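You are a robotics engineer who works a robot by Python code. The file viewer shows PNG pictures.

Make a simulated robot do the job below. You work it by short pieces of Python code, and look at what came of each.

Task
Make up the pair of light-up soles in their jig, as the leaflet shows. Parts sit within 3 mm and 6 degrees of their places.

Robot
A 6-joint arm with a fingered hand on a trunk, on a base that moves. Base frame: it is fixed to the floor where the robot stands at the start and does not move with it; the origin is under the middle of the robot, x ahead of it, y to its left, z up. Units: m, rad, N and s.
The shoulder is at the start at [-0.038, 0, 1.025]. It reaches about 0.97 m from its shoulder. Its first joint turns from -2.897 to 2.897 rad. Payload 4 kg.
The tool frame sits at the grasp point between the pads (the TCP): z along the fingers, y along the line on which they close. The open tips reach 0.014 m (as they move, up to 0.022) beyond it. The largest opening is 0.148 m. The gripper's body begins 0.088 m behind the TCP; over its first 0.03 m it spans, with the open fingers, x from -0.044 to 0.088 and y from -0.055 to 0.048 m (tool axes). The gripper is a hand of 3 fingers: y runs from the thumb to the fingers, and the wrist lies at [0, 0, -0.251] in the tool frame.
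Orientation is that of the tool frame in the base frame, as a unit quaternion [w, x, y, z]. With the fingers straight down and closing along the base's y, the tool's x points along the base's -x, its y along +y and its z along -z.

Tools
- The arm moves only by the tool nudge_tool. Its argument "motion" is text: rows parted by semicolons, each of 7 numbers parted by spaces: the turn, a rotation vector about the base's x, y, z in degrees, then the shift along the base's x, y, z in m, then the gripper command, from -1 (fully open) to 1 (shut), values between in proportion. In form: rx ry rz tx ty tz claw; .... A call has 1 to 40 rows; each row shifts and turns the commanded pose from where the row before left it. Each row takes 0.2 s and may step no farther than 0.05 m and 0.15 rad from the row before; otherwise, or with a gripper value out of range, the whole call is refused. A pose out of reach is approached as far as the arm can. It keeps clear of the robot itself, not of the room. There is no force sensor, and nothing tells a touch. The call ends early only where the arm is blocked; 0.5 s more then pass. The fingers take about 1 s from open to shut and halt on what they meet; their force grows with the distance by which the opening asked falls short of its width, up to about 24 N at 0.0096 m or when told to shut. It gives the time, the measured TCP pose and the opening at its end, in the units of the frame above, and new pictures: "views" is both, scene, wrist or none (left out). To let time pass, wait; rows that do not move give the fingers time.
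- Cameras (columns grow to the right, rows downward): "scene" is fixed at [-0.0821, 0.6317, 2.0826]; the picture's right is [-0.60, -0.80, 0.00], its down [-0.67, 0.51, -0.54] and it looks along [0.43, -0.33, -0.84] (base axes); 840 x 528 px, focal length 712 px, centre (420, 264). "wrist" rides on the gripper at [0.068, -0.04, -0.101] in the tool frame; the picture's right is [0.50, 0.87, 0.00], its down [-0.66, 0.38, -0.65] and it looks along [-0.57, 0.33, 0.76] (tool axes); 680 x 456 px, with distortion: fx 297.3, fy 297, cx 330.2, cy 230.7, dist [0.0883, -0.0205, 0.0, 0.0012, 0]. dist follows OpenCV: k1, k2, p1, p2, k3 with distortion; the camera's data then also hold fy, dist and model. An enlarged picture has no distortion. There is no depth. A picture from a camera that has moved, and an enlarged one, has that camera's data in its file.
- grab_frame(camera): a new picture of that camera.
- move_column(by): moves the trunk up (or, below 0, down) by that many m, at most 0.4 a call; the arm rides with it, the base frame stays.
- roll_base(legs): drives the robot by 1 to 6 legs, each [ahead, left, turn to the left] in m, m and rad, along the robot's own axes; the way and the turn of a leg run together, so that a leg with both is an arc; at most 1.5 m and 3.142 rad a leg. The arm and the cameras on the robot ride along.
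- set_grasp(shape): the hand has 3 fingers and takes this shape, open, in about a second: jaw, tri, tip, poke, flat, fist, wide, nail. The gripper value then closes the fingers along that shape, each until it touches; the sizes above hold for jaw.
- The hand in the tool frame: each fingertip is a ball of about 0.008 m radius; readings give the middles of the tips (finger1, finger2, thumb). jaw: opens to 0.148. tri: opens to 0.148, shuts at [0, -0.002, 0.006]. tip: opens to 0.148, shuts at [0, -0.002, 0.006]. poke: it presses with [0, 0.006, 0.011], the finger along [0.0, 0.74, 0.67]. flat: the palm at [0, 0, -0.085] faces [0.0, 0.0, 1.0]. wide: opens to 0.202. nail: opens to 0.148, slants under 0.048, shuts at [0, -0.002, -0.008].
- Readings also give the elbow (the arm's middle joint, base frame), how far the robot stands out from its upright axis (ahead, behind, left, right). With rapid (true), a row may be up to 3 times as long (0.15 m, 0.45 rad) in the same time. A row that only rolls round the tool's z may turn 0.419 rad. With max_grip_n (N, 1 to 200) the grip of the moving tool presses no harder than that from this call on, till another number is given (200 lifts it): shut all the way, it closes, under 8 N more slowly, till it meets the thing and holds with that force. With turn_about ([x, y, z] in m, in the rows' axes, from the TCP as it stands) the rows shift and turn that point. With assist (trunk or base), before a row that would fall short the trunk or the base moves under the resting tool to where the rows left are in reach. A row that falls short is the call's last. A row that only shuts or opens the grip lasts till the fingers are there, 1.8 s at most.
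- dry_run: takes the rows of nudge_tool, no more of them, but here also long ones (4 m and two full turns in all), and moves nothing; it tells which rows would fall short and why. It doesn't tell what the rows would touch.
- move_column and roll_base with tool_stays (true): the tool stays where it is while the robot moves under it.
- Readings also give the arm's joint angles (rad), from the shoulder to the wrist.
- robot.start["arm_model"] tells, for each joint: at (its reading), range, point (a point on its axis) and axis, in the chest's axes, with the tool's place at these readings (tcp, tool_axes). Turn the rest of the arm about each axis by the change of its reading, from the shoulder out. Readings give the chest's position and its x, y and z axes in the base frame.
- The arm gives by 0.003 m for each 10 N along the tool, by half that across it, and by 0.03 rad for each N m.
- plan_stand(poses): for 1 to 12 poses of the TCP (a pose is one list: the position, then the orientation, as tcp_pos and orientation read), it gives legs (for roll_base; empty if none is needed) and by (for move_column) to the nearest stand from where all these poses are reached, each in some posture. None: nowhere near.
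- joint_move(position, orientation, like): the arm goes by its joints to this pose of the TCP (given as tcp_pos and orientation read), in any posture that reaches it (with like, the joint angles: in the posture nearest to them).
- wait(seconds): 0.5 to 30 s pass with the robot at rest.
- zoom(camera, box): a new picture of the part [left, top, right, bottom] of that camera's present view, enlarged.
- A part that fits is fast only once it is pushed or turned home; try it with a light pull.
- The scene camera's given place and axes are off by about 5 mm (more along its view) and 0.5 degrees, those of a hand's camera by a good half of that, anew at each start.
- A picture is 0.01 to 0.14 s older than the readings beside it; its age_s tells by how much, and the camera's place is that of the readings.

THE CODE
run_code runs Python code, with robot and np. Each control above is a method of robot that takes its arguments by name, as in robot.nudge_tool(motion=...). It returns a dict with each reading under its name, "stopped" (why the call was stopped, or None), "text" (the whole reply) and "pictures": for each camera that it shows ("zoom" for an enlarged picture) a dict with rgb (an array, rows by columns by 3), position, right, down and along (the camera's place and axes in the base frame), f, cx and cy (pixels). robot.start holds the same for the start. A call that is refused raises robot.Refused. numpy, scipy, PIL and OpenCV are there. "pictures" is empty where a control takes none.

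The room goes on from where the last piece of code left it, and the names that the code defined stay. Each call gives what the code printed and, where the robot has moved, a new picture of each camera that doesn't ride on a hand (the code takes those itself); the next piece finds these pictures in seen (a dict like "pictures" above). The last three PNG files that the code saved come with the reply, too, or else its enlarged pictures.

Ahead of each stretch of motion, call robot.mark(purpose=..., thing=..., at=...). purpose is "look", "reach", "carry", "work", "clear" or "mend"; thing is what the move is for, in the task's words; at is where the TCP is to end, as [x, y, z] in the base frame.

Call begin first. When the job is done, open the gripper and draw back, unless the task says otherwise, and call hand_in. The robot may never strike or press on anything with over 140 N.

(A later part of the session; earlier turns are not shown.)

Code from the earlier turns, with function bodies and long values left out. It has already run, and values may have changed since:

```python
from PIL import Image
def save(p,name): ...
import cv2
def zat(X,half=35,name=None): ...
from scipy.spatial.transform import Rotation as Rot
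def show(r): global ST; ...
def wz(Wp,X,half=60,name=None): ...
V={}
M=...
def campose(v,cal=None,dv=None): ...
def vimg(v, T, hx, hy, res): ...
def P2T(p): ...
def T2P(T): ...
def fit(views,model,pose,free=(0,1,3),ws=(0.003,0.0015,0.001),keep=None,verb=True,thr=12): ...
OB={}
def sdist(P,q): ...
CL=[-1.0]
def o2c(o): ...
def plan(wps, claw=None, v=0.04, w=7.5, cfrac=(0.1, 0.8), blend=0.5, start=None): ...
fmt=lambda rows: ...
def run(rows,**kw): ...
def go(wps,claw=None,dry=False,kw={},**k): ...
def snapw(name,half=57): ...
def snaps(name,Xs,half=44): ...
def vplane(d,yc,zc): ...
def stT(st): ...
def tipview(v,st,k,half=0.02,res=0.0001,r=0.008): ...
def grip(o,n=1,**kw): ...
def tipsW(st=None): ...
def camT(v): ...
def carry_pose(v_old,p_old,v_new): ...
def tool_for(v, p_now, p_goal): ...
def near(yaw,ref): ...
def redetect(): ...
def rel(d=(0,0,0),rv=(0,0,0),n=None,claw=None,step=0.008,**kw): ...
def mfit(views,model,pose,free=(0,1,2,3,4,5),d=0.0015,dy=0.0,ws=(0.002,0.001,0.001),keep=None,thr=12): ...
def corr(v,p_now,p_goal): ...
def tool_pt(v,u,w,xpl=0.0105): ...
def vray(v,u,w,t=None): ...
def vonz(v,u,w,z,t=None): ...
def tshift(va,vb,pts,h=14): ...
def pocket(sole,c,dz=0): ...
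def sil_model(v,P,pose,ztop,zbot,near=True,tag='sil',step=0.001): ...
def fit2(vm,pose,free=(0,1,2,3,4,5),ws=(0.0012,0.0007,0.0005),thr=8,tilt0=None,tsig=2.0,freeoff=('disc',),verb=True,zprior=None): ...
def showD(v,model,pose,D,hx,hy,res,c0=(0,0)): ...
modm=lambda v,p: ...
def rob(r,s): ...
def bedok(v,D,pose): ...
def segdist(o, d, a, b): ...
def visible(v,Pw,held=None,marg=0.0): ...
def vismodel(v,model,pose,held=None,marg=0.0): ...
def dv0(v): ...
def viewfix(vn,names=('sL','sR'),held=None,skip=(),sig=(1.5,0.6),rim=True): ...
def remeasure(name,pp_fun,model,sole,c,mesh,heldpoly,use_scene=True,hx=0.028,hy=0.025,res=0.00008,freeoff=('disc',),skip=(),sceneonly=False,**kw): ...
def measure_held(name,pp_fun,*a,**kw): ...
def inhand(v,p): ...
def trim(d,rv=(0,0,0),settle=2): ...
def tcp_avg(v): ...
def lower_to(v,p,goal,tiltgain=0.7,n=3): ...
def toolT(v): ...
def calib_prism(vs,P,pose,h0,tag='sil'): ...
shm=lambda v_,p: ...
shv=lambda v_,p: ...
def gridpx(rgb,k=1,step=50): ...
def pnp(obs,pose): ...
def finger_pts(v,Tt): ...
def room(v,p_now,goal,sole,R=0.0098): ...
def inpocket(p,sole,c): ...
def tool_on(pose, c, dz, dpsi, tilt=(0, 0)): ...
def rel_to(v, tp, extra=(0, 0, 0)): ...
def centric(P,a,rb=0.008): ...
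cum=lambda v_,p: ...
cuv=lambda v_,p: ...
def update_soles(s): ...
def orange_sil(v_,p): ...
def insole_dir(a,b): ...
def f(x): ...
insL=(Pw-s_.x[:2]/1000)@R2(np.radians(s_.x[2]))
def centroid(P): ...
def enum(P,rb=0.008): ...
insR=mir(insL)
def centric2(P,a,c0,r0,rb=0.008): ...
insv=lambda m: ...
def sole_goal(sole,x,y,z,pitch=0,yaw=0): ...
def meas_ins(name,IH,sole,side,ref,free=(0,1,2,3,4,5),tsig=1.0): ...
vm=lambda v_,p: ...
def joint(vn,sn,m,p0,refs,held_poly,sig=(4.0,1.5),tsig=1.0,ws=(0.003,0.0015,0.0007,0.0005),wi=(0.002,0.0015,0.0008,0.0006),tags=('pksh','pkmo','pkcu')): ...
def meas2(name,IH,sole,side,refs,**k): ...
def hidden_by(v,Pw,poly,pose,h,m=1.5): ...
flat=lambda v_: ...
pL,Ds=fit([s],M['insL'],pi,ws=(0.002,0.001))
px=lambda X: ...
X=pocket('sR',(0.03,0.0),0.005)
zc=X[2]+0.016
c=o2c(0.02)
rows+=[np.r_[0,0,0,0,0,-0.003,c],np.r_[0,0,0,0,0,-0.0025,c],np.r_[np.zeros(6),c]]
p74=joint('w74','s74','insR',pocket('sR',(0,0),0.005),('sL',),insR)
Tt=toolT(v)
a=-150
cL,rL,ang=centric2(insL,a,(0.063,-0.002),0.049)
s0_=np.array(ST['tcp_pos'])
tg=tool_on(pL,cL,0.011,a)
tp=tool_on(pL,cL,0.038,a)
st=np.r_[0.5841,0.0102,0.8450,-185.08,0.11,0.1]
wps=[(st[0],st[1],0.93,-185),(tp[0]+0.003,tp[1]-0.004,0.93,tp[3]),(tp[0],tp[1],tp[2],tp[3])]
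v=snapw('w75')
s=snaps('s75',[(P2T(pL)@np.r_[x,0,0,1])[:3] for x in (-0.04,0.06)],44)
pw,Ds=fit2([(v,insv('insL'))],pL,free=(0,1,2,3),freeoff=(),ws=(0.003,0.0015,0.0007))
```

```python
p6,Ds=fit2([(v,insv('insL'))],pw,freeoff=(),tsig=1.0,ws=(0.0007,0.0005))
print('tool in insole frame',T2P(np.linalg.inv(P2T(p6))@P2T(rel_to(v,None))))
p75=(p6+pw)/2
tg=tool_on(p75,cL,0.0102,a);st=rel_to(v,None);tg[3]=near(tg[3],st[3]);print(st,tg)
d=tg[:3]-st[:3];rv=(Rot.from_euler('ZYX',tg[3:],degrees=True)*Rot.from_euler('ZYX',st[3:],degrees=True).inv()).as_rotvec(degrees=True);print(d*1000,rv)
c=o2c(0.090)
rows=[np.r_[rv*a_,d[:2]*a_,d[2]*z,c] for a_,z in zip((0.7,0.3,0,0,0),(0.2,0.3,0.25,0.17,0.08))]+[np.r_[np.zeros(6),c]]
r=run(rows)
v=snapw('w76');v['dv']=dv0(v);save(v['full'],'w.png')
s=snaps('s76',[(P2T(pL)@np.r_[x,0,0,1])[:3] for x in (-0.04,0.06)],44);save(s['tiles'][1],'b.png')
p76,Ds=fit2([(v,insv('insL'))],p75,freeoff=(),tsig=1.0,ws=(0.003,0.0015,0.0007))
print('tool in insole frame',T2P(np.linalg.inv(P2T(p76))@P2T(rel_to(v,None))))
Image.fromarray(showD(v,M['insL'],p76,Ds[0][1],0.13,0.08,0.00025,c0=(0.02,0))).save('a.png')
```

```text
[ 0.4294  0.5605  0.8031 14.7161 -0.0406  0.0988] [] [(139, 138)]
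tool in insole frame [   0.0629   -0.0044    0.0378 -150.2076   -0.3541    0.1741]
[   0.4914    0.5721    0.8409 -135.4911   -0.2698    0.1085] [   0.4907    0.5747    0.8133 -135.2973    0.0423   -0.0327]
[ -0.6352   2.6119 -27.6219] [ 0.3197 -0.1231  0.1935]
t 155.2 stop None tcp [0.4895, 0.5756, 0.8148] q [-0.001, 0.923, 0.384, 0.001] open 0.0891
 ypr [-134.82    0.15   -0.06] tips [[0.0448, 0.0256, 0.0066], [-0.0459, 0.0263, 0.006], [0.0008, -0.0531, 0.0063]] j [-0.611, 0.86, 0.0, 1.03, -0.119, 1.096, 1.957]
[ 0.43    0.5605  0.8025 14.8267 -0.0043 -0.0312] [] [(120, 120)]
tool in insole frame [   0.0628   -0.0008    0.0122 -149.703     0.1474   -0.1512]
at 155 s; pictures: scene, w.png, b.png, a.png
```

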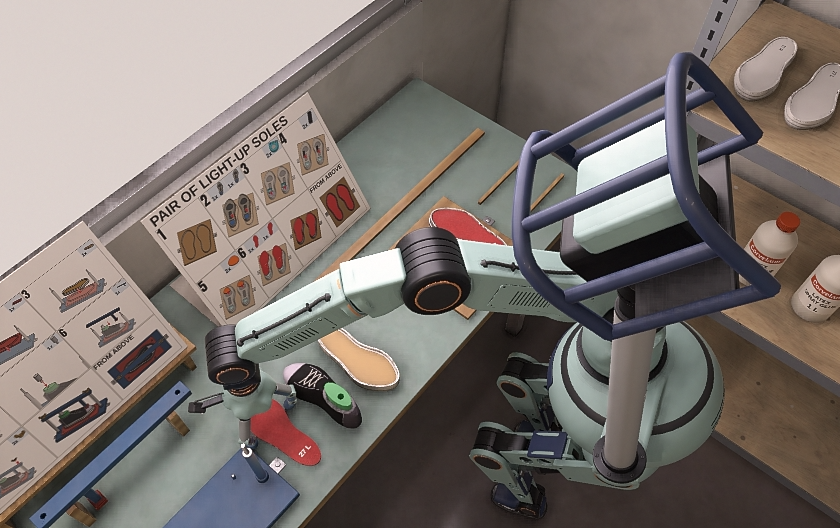

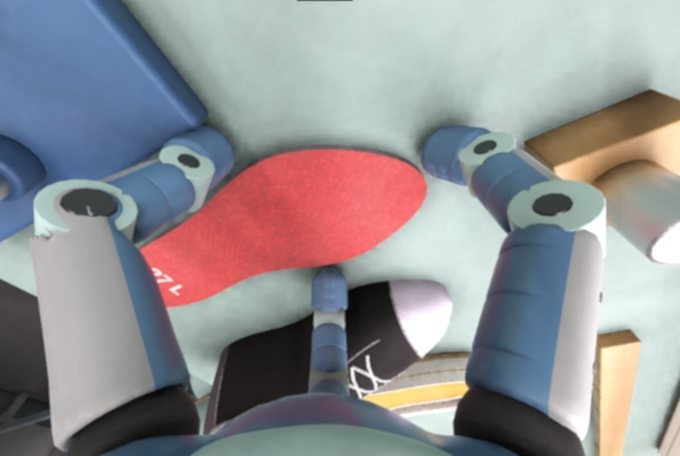

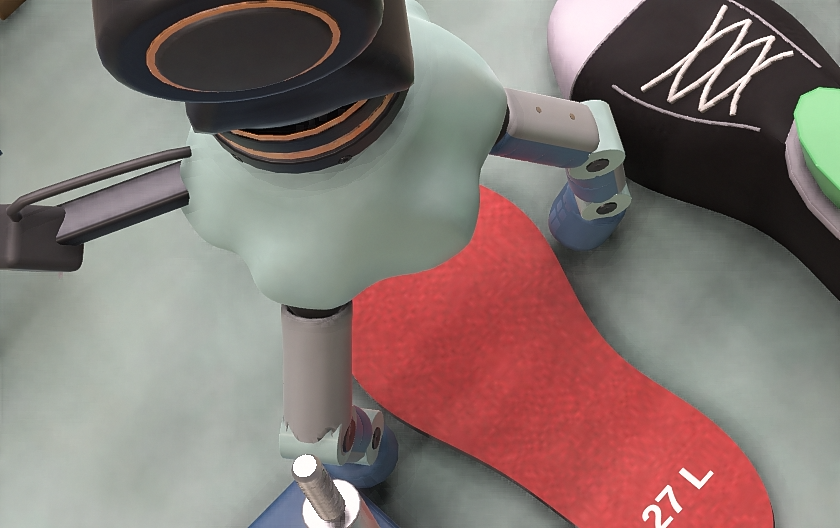

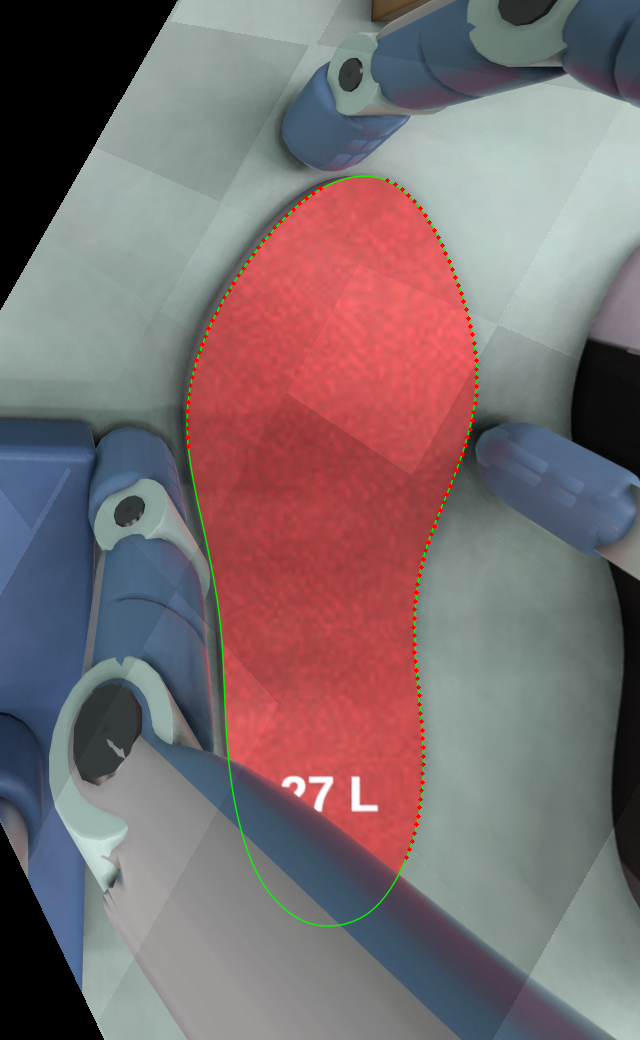

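```python
Tt=toolT(v);ims=[];ims2=[]
for tip in ST['fingertips']:
    X=(Tt@np.r_[tip,1])[:3];print(X, (np.linalg.inv(P2T(p76))@np.r_[X,1])[:3]*1000)
    ims.append(wz(v['full'],X,40)['rgb']);ims2.append(zat(X-(p76[:3]-pL[:3]),15)['rgb'])
Image.fromarray(np.hstack(ims)).save('a.png');Image.fromarray(np.hstack(ims2[1:])).save('b.png')
```

```text
[0.5407 0.5895 0.8081] [114.3682  -0.2708   5.6431]
[0.4772 0.5247 0.8085] [ 36.4087 -46.6338   6.0079]
[0.4538 0.6138 0.8085] [36.6744 45.4818  6.0375]
at 155 s; pictures: b.png
```

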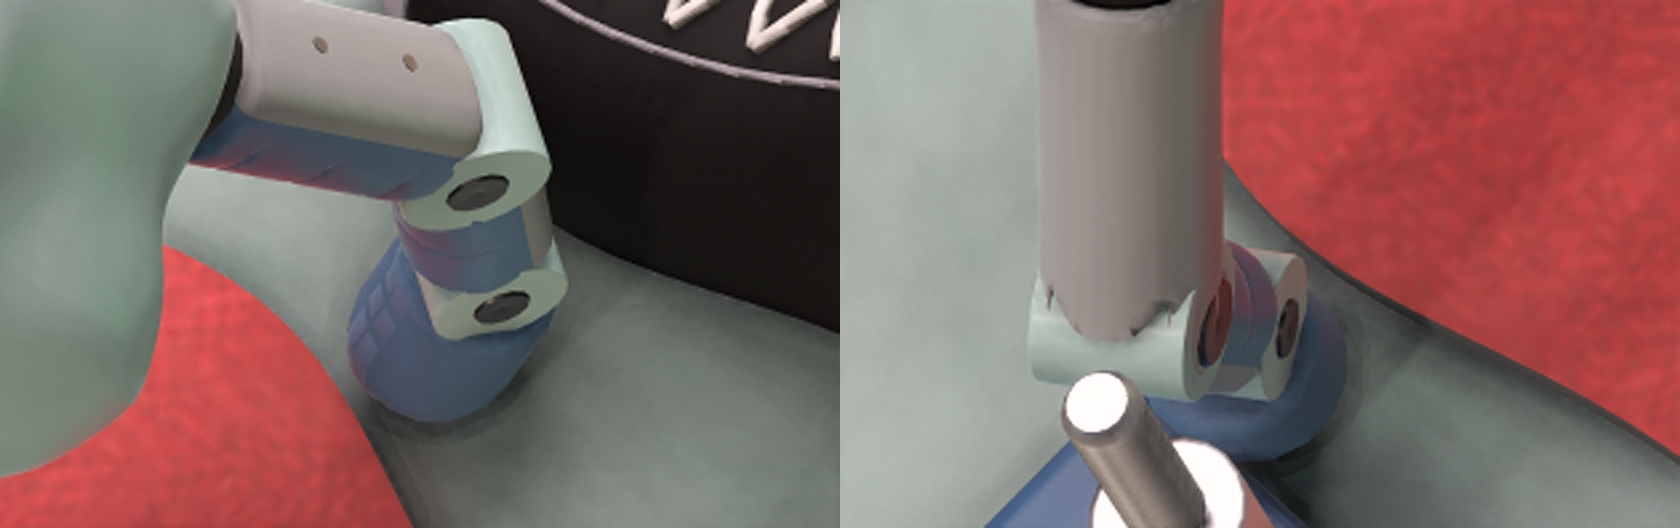

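```python
u=P2T(p76)[:3,1]*-0.0008
c=CL[0]
r=run([np.r_[0,0,0,u[0],u[1],-0.0007,c],np.r_[np.zeros(6),o2c(0.072)],np.r_[np.zeros(6),o2c(0.072)]],max_grip_n=12)
def look_iL(name,p0):
    v=snapw(name);v['dv']=dv0(v);save(v['full'],'w.png')
    s=snaps('s'+name[1:],[(P2T(p0)@np.r_[x,0,0,1])[:3] for x in (-0.04,0.06)],44);Image.fromarray(np.vstack([t['rgb'] for t in s['tiles']])).save('b.png')
    p,Ds=fit2([(v,insv('insL'))],p0,freeoff=(),tsig=3.0,ws=(0.004,0.003,0.0015,0.0007))
    e=T2P(np.linalg.inv(P2T(p))@P2T(rel_to(v,None)));print('tool in insole frame',e[:3]*1000,e[3:])
    Image.fromarray(showD(v,M['insL'],p,Ds[0][1],0.13,0.08,0.00025,c0=(0.02,0))).save('a.png');return v,p
v,p77=look_iL('w77',p76)
```

```text
t 157.1 stop None tcp [0.4901, 0.5738, 0.8145] q [-0.002, 0.923, 0.384, 0.001] open 0.0725
 ypr [-134.82    0.19   -0.17] tips [[0.0382, 0.0228, 0.0047], [-0.0417, 0.0244, 0.0048], [0.0004, -0.0414, 0.0061]] j [-0.607, 0.855, 0.0, 1.042, -0.119, 1.087, 1.955]
[  0.4276   0.5652   0.8169  25.0694 -11.2365  10.166 ] [] [(83, 38)]
tool in insole frame [ 59.4052 -21.7714 -10.535 ] [-161.6873  -13.7305    5.7282]
at 157 s; pictures: scene, w.png, b.png, a.png
```

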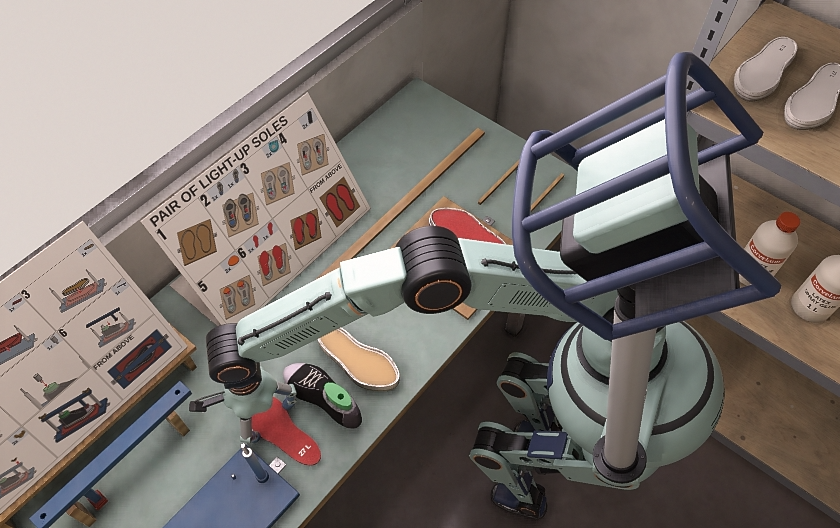

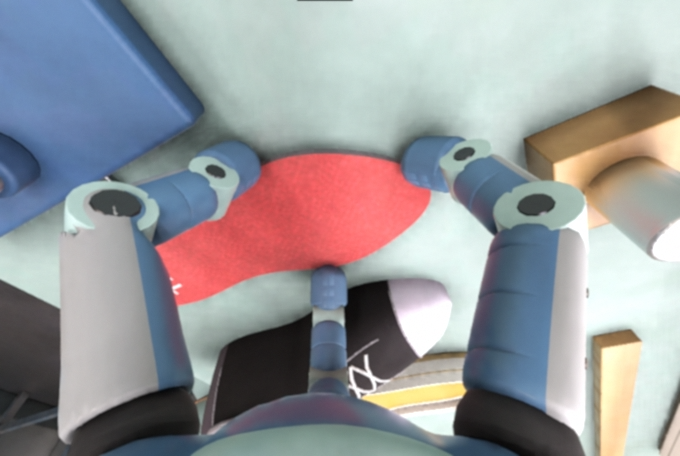

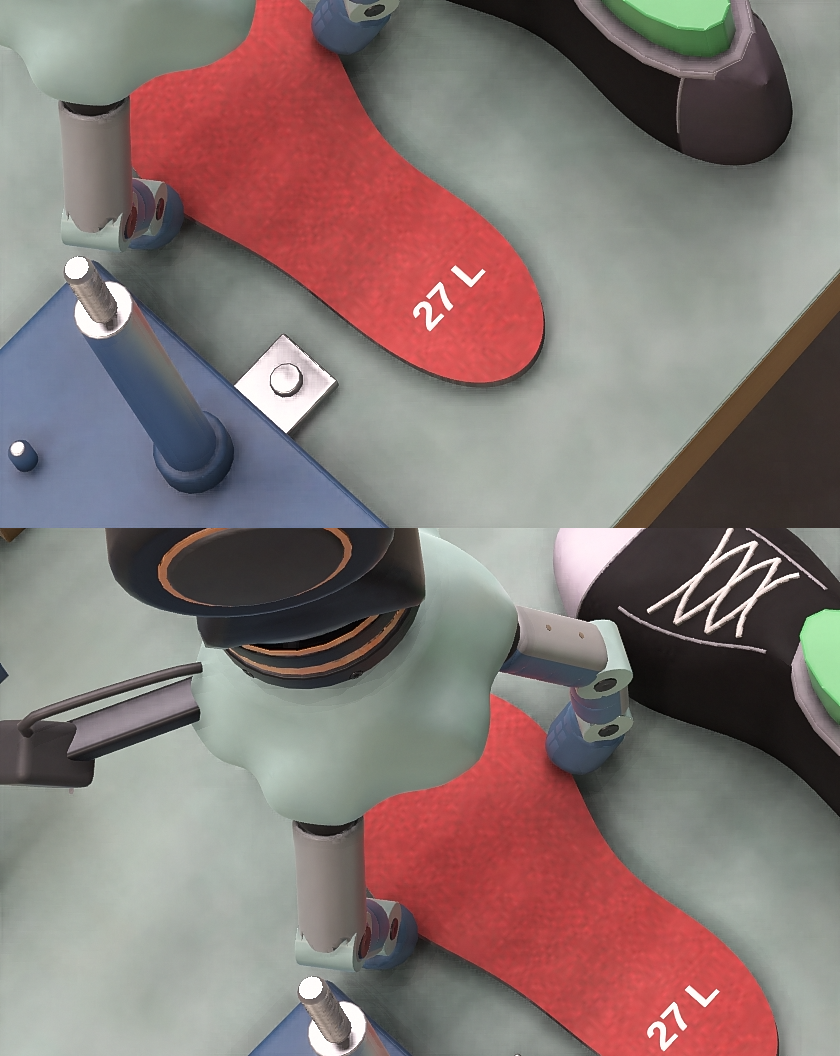

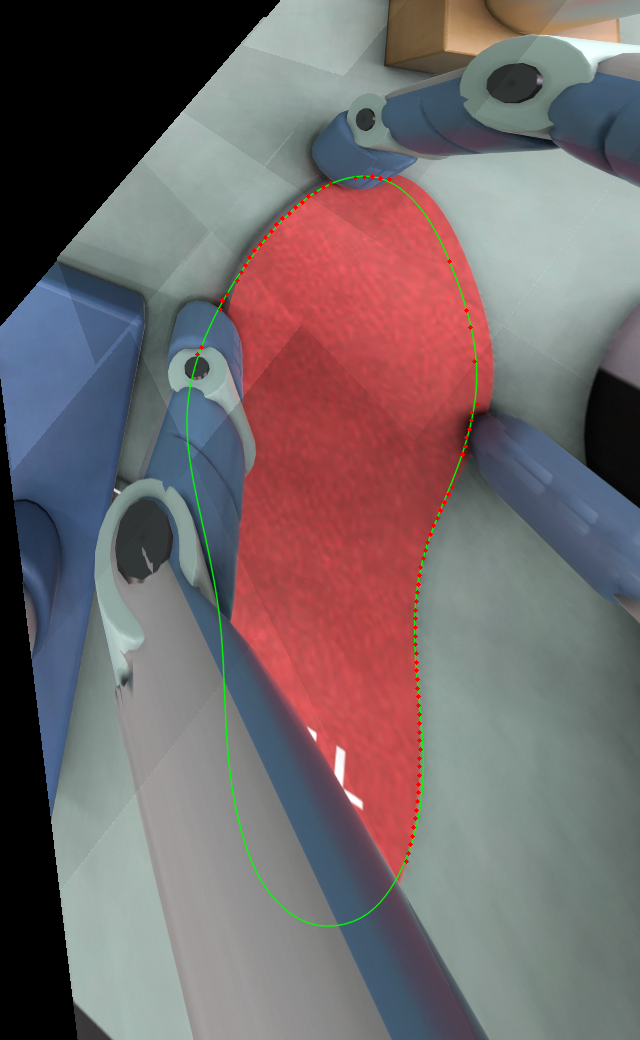

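```python
s=V['s77'];ps,Ds=fit([s],M['insL'],pL,ws=(0.005,0.003,0.0015,0.001));print('scene moved',(np.linalg.inv(P2T(pL))@P2T(ps))[:3,3]*1000,ps[3]-pL[3])
p0=T2P(P2T(p76)@np.linalg.inv(P2T(pL))@P2T(ps))
p77,Ds=fit2([(v,insv('insL'))],p0,free=(0,1,3),freeoff=(),ws=(0.002,0.001))
p77,Ds=fit2([(v,insv('insL'))],p77,freeoff=(),tsig=1.0,ws=(0.001,0.0007))
e=T2P(np.linalg.inv(P2T(p77))@P2T(rel_to(v,None)));print('tool in insole frame',e[:3]*1000,e[3:])
Tt=toolT(v);ims=[]
for tip in ST['fingertips']:
    X=(Tt@np.r_[tip,1])[:3];Y=(np.linalg.inv(P2T(p77))@np.r_[X,1])[:3];print(Y*1000,sdist(insL,Y[:2])[0]*1000)
    ims.append(wz(v['full'],X,40)['rgb'])
Image.fromarray(np.hstack(ims)).save('w.png')
Image.fromarray(showD(v,M['insL'],p77,Ds[0][1],0.13,0.08,0.00025,c0=(0.02,0))).save('a.png')
ims2=[zat((Tt@np.r_[tip,1])[:3]-(p76[:3]-pL[:3]),15)['rgb'] for tip in ST['fingertips'][1:]];Image.fromarray(np.hstack(ims2)).save('b.png')
```

```text
[ 0.4322  0.5559  0.8035 13.0886  0.      0.    ] [(147, 137, 0.07)]
scene moved [ 1.3723 -2.394   0.    ] -1.7806933591678842
[ 0.4314  0.5576  0.8025 13.0421 -0.0053 -0.031 ] [] [(93, 92)]
[ 0.4313  0.5577  0.8026 13.3506 -0.3545 -0.0549] [] [(93, 93)]
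tool in insole frame [61.9993  1.42   11.6204] [-148.2625   -0.0782   -0.4242]
[106.4563   2.1503   6.6996] 4.345797050922881
[ 39.3451 -41.2395   6.6968] 4.598047939118486
[40.532  36.8731  5.8265] 3.7434422752579373
at 157 s; pictures: a.png, b.png
```

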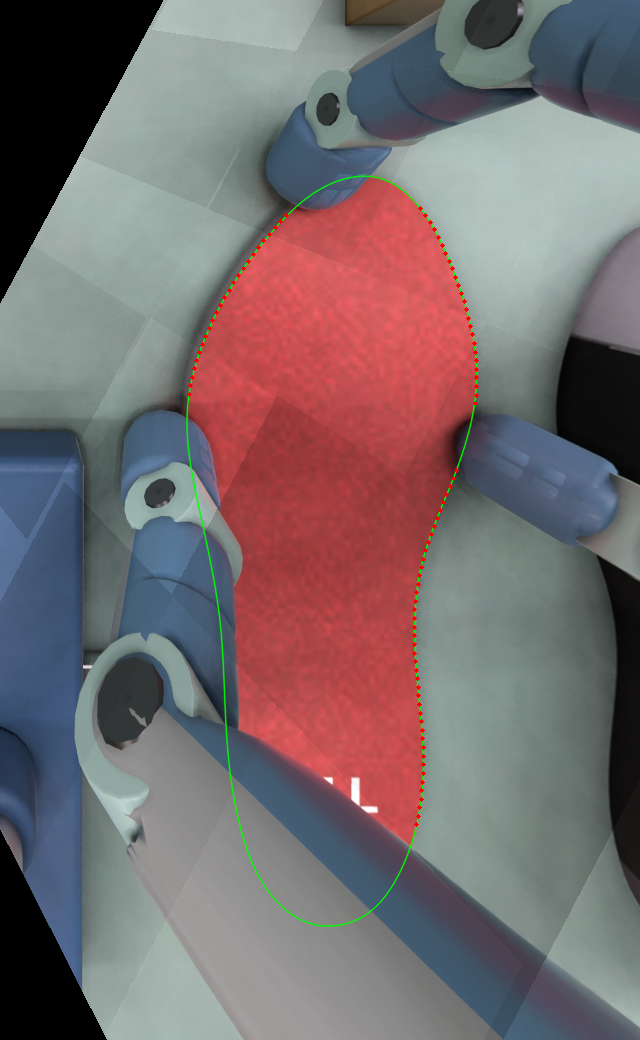

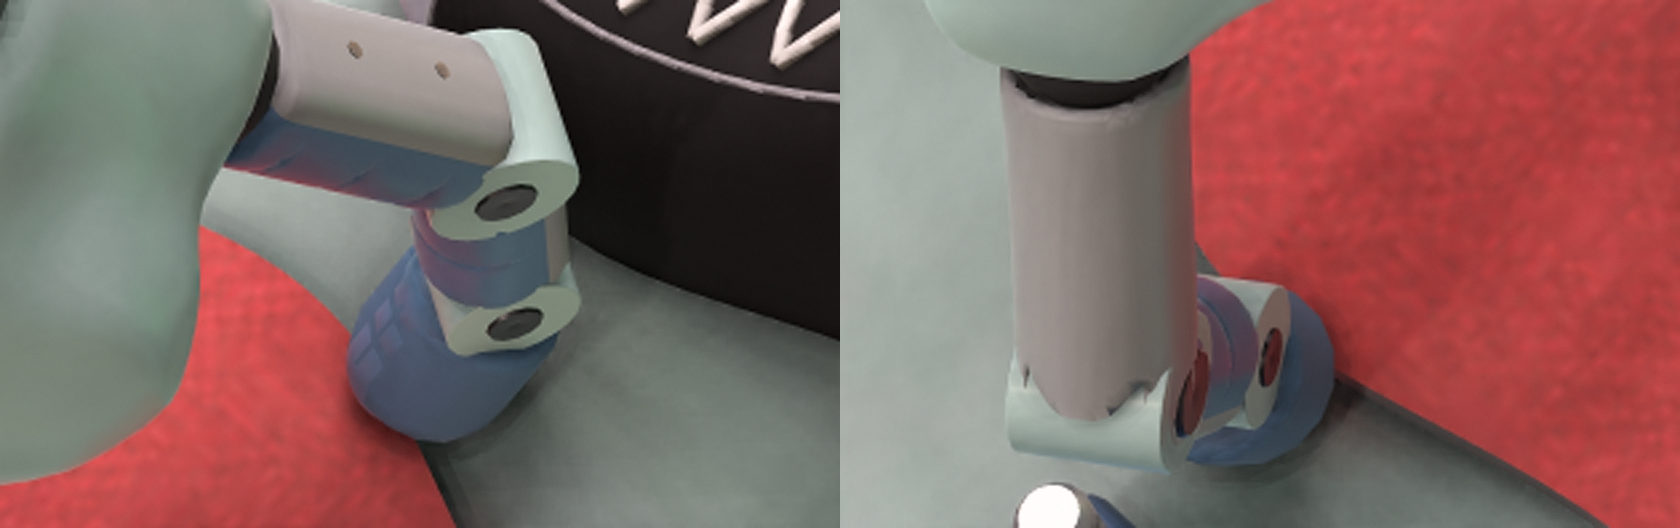

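```python
robot.mark(purpose='carry',thing='left insole',at=[float(x) for x in pocket('sL',(0.062,0.001),0.025)[:3]])
IH=inhand(v,p77);c=CL[0]
r=run([np.r_[0,0,0,0,0,z,c] for z in (0.002,0.004,0.005,0.003)])
v=snapw('w78');v['dv']=dv0(v);save(v['full'],'w.png');pp=IH(v)
s=snaps('s78',[(P2T(pL)@np.r_[x,0,0.01,1])[:3] for x in (-0.04,0.06)],44);Image.fromarray(np.vstack([t['rgb'] for t in s['tiles']])).save('b.png')
```

```text
t 158.4 stop None tcp [0.4906, 0.5744, 0.8257] q [-0.003, 0.924, 0.384, 0.0] open 0.073
 ypr [-134.87    0.13   -0.32] tips [[0.0376, 0.0224, 0.0056], [-0.0378, 0.0216, 0.0062], [0.0003, -0.045, 0.0067]] j [-0.609, 0.84, 0.0, 1.04, -0.115, 1.105, 1.953]
at 158 s; pictures: scene, w.png, b.png
```

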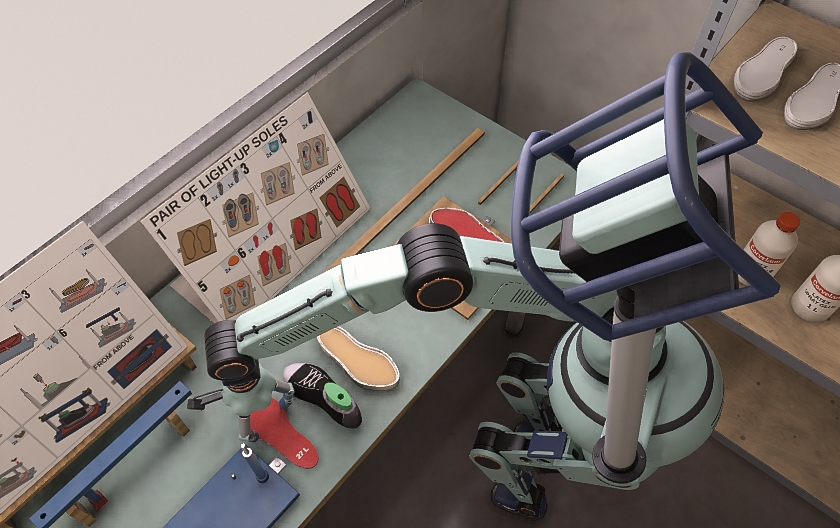

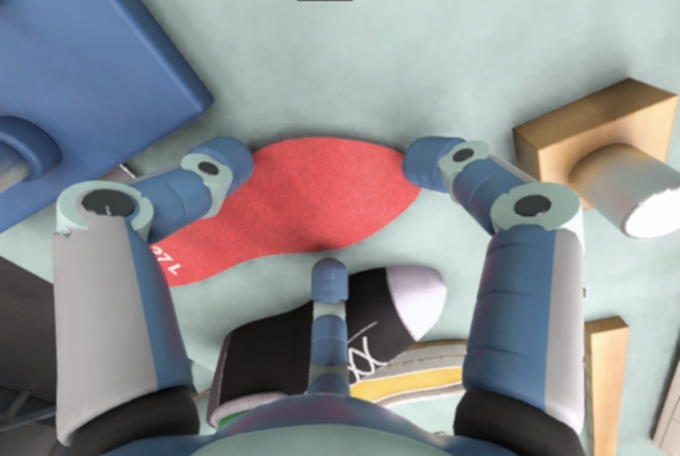

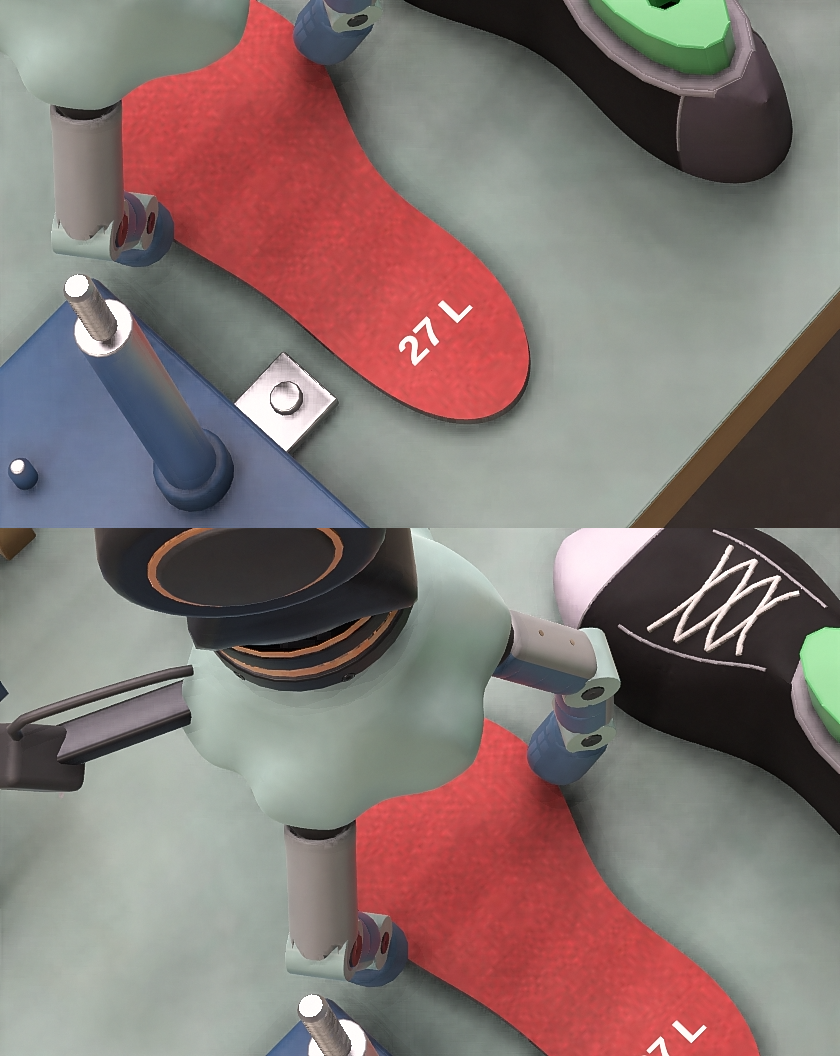

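```python
s=V['s78'];v=V['w78']
ps78,Ds=fit([s],M['insL'],pL,ws=(0.006,0.004,0.002,0.001));print('scene moved',(np.linalg.inv(P2T(pL))@P2T(ps78))[:3,3]*1000,ps78[3]-pL[3])
p0=T2P(P2T(p76)@np.linalg.inv(P2T(pL))@P2T(ps78))
p78,Ds=fit2([(v,insv('insL'))],p0,free=(0,1,3),freeoff=(),ws=(0.003,0.002,0.001))
p78,Ds=fit2([(v,insv('insL'))],p78,freeoff=(),tsig=1.0,ws=(0.001,0.0007))
e=T2P(np.linalg.inv(P2T(p78))@P2T(rel_to(v,None)));print('tool in insole frame',e[:3]*1000,e[3:])
Tt=toolT(v);Tsw=P2T(ps78)@np.linalg.inv(P2T(p78))
def sph_view(v_,X,half=0.018,res=0.00006,Rs=(0.008,0.0095)):
    pos,Rc=campose(v_);z=(pos-X)/np.linalg.norm(pos-X);x=np.array([0,0,1.])-z*z[2];x/=np.linalg.norm(x);T=np.eye(4);T[:3,0]=x;T[:3,1]=np.cross(z,x);T[:3,2]=z;T[:3,3]=X
    im=vimg(v_,T,half,half,res);n=im.shape[0]//2
    for R in Rs: cv2.circle(im,(n,n),int(R/res),(0,255,0),1,cv2.LINE_AA)
    cv2.circle(im,(n,n),2,(255,0,0),-1);return im
row1=[];row2=[]
for tip in ST['fingertips']:
    X=(Tt@np.r_[tip,1])[:3];v['tiles'].append(wz(v['full'],X,40));row1.append(sph_view(v,X))
    Xs=(Tsw@np.r_[X,1])[:3];s['tiles'].append(zat(Xs,30));row2.append(sph_view(s,Xs))
Image.fromarray(np.vstack([np.hstack(row1),np.hstack(row2)])).save('a.png')
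```

```text
[ 0.4306  0.5605  0.8035 11.1428  0.      0.    ] [(142, 132, 0.07)]
scene moved [1.0379 2.3599 0.    ] -3.7264874153493164
[ 0.4301  0.5626  0.8025 11.1694 -0.0063 -0.0309] [] [(106, 100)]
[ 0.43    0.5629  0.8027 11.1832 -0.0482 -0.231 ] [] [(106, 106)]
tool in insole frame [62.1501 -0.6271 23.186 ] [-146.0625    0.216    -0.5427]
at 158 s; pictures: a.png
```

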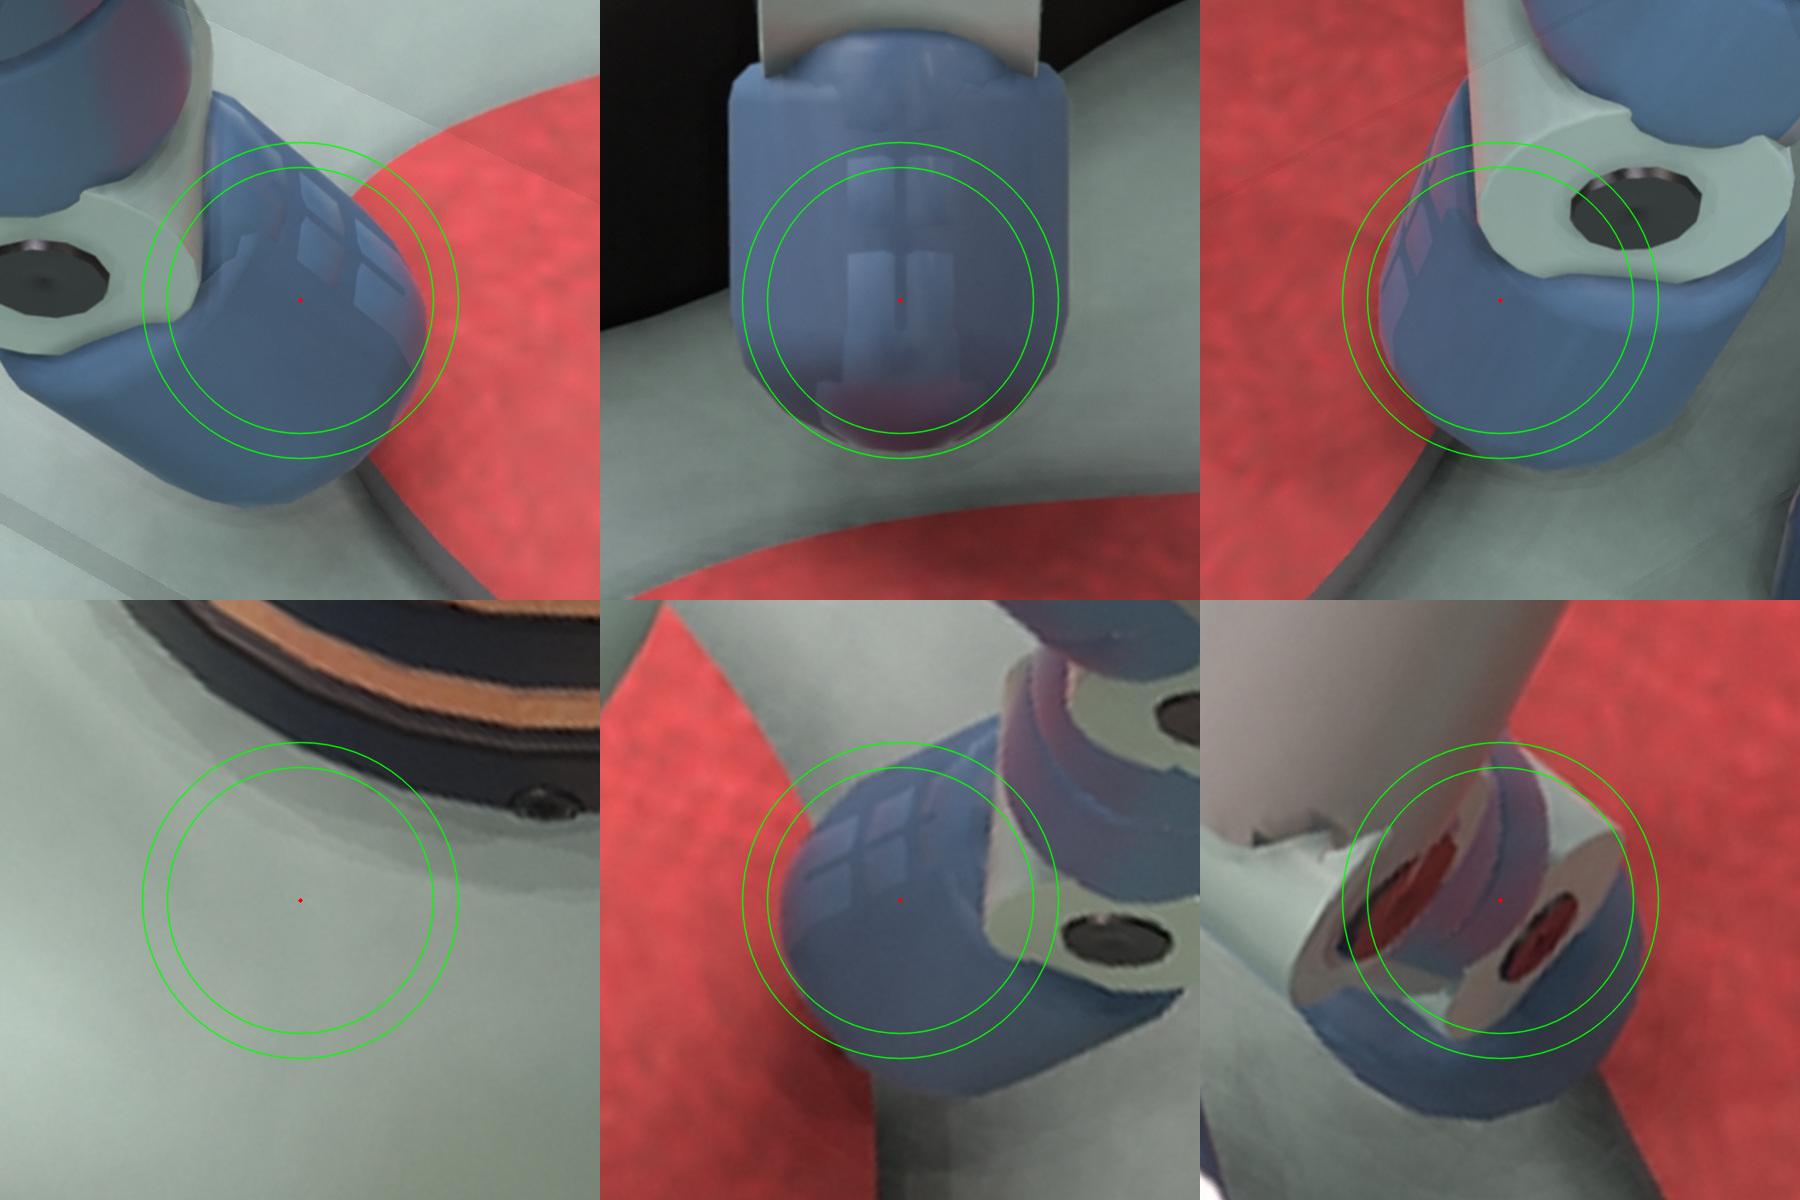

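```python
for a_ in (-160,-155,-152,-150,-146):
    c_,r_,ang=centric2(insL,a_,(0.063,-0.002),0.046,rb=0.0048);print(a_,c_.round(4),round(r_,4),ang)
a=-152;cL,rL,ang=centric2(insL,a,(0.063,-0.002),0.046,rb=0.0048)
pf=p78.copy();pf[4:]=p78[4:]*0.5
tg=tool_on(pf,cL,0.0102,a);st=rel_to(v,None);tg[3]=near(tg[3],st[3]);print(st,tg)
d=tg[:3]-st[:3];rv=(Rot.from_euler('ZYX',tg[3:],degrees=True)*Rot.from_euler('ZYX',st[3:],degrees=True).inv()).as_rotvec(degrees=True);print(d*1000,rv)
robot.mark(purpose='mend',thing='left insole',at=[float(x) for x in tg[:3]])
c=o2c(0.084)
rows=[np.r_[rv*a_,d[:2]*a_,d[2]*z,c] for a_,z in zip((0.6,0.4,0,0,0),(0.05,0.2,0.35,0.25,0.15))]+[np.r_[np.zeros(6),c]]
r=run(rows)
def look2(name,p0,free6=True,ws=(0.003,0.002,0.001),tsig=1.0):
    v=snapw(name);v['dv']=dv0(v);save(v['full'],'w.png')
    s=snaps('s'+name[1:],[(P2T(p0)@np.r_[x,0,0,1])[:3] for x in (-0.04,0.06)],44);Image.fromarray(np.vstack([t['rgb'] for t in s['tiles']])).save('b.png')
    p,Ds=fit2([(v,insv('insL'))],p0,free=(0,1,3),freeoff=(),ws=ws)
    p,Ds=fit2([(v,insv('insL'))],p,freeoff=(),tsig=tsig,ws=(0.0015,0.001,0.0007))
    e=T2P(np.linalg.inv(P2T(p))@P2T(rel_to(v,None)));print('tool in insole frame',e[:3]*1000,e[3:])
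    Tt=toolT(v)
    for tip in ST['fingertips']:
        Y=(np.linalg.inv(P2T(p))@Tt@np.r_[tip,1])[:3];print(' tip',(Y*1000).round(1),'edge dist',round(sdist(insL,Y[:2])[0]*1000,1),'r',round(np.hypot(*tip[:2])*1000,1))
    Image.fromarray(showD(v,M['insL'],p,Ds[0][1],0.13,0.08,0.00025,c0=(0.02,0))).save('a.png');return v,p
v,p79=look2('w79',p78)
```

```text
-160 [ 0.0655 -0.0053] 0.0459 [2, 22, -27]
-155 [ 0.0647 -0.0036] 0.0459 [14, 19, -27]
-152 [ 0.0638 -0.0025] 0.0459 [20, 17, -25]
-150 [ 0.063  -0.0019] 0.0459 [23, 15, -25]
-146 [ 0.061  -0.0006] 0.0459 [27, 11, -26]
[   0.491     0.5744    0.8259 -134.8787    0.127    -0.3242] [   0.493     0.5728    0.8129 -140.8168   -0.033     0.1133]
[  1.9949  -1.6231 -13.0087] [-0.4319 -0.1751 -5.9385]
t 159.7 stop None tcp [0.4923, 0.5723, 0.8147] q [0.0, 0.942, 0.335, 0.003] open 0.0838
 ypr [-140.85    0.32    0.12] tips [[0.043, 0.0254, 0.0058], [-0.0434, 0.0248, 0.0061], [0.0005, -0.0498, 0.0055]] j [-0.606, 0.855, 0.0, 1.04, -0.122, 1.093, 2.058]
[ 0.4297  0.5632  0.8027 10.9159 -0.0482 -0.231 ] [] [(111, 68)]
[ 0.4299  0.5626  0.8022 11.2374 -0.3307  0.2097] [] [(110, 110)]
tool in insole frame [64.2035 -3.0373 11.9575] [-152.0609   -0.1493    0.1106]
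 tip [114.1  -5.3   6.1] edge dist 8.8 r 49.9
 tip [ 37.5 -45.3   6. ] edge dist 9.0 r 50.0
 tip [41.3 41.2  6.4] edge dist 8.0 r 49.8
at 160 s; pictures: scene, w.png, b.png, a.png
```

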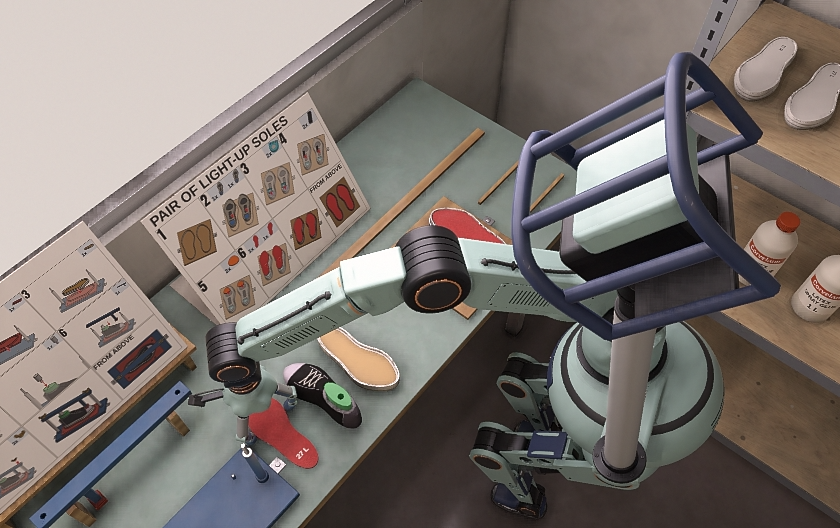

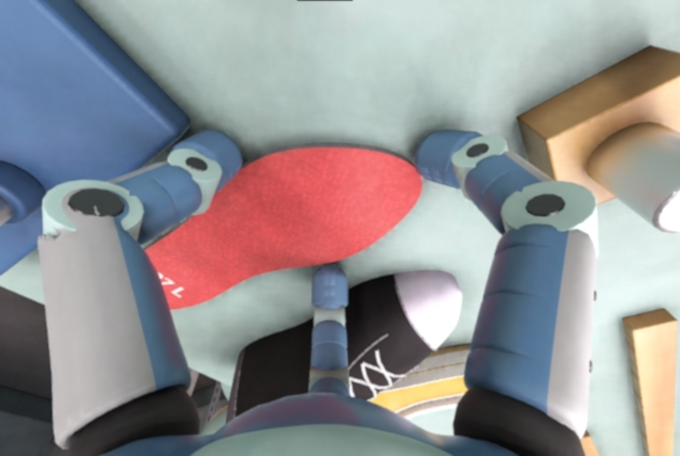

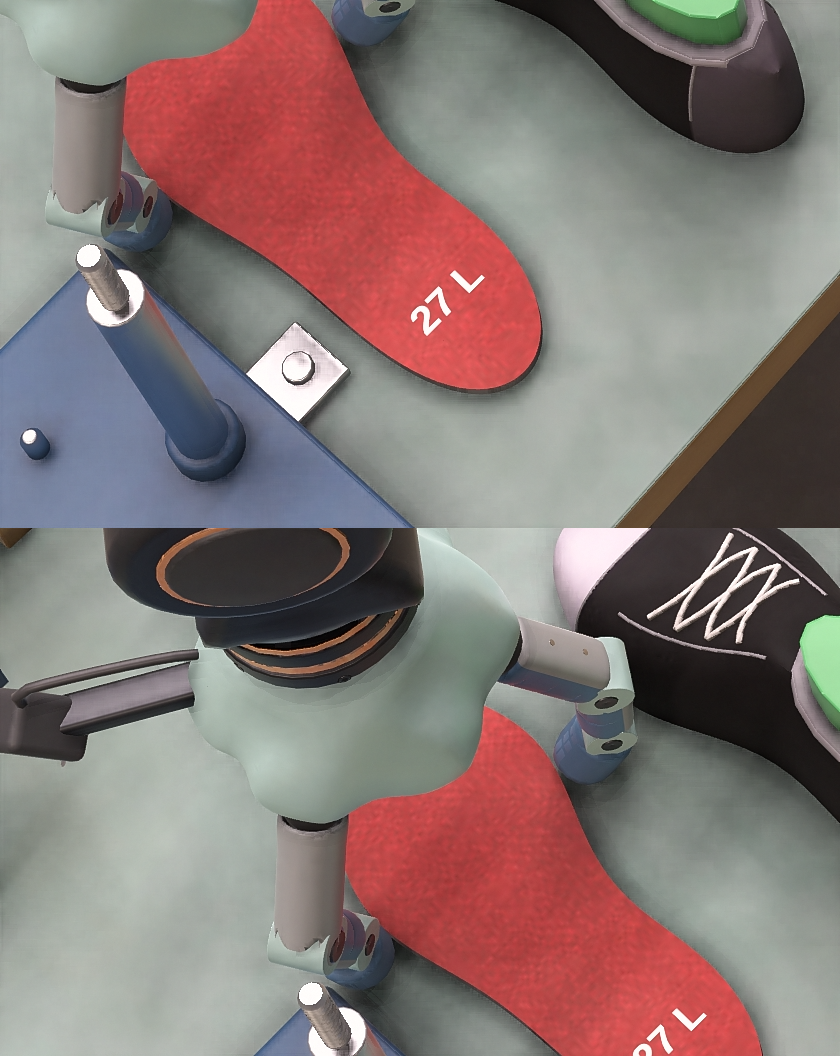

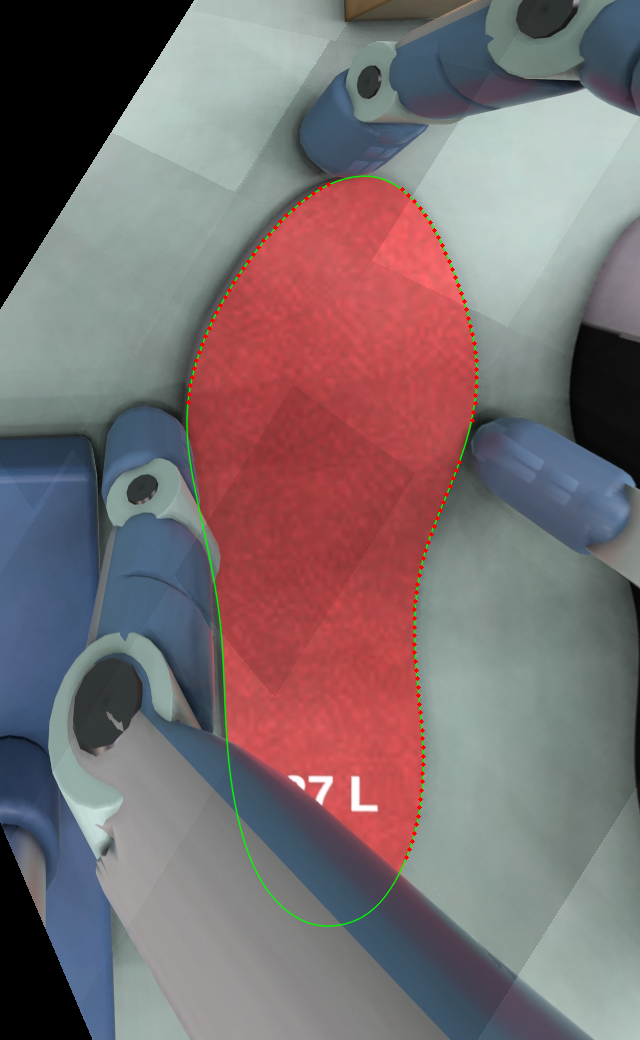

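```python
r=grip(0.062,n=2,max_grip_n=8)
v,p80=look2('w80',p79,ws=(0.004,0.003,0.002,0.001))
```

```text
t 160.5 stop None tcp [0.4928, 0.5725, 0.8147] q [0.001, 0.942, 0.335, 0.002] open 0.0732
 ypr [-140.85    0.18    0.18] tips [[0.0372, 0.0219, 0.0057], [-0.04, 0.0228, 0.0057], [0.0004, -0.0438, 0.0058]] j [-0.606, 0.859, 0.0, 1.033, -0.124, 1.098, 2.058]
[ 0.4306  0.5624  0.8022 10.6393 -0.3307  0.2097] [] [(94, 94)]
[ 0.4306  0.5624  0.8023 10.7852 -0.4888  0.3063] [] [(96, 96)]
tool in insole frame [64.5357 -2.2035 11.6691] [-151.595    -0.4369    0.2089]
 tip [107.6  -3.8   5.8] edge dist 3.0 r 43.2
 tip [ 40.2 -41.3   6.4] edge dist 4.5 r 46.0
 tip [44.  36.5  5.7] edge dist 3.2 r 43.8
at 161 s; pictures: scene, w.png, b.png, a.png
```

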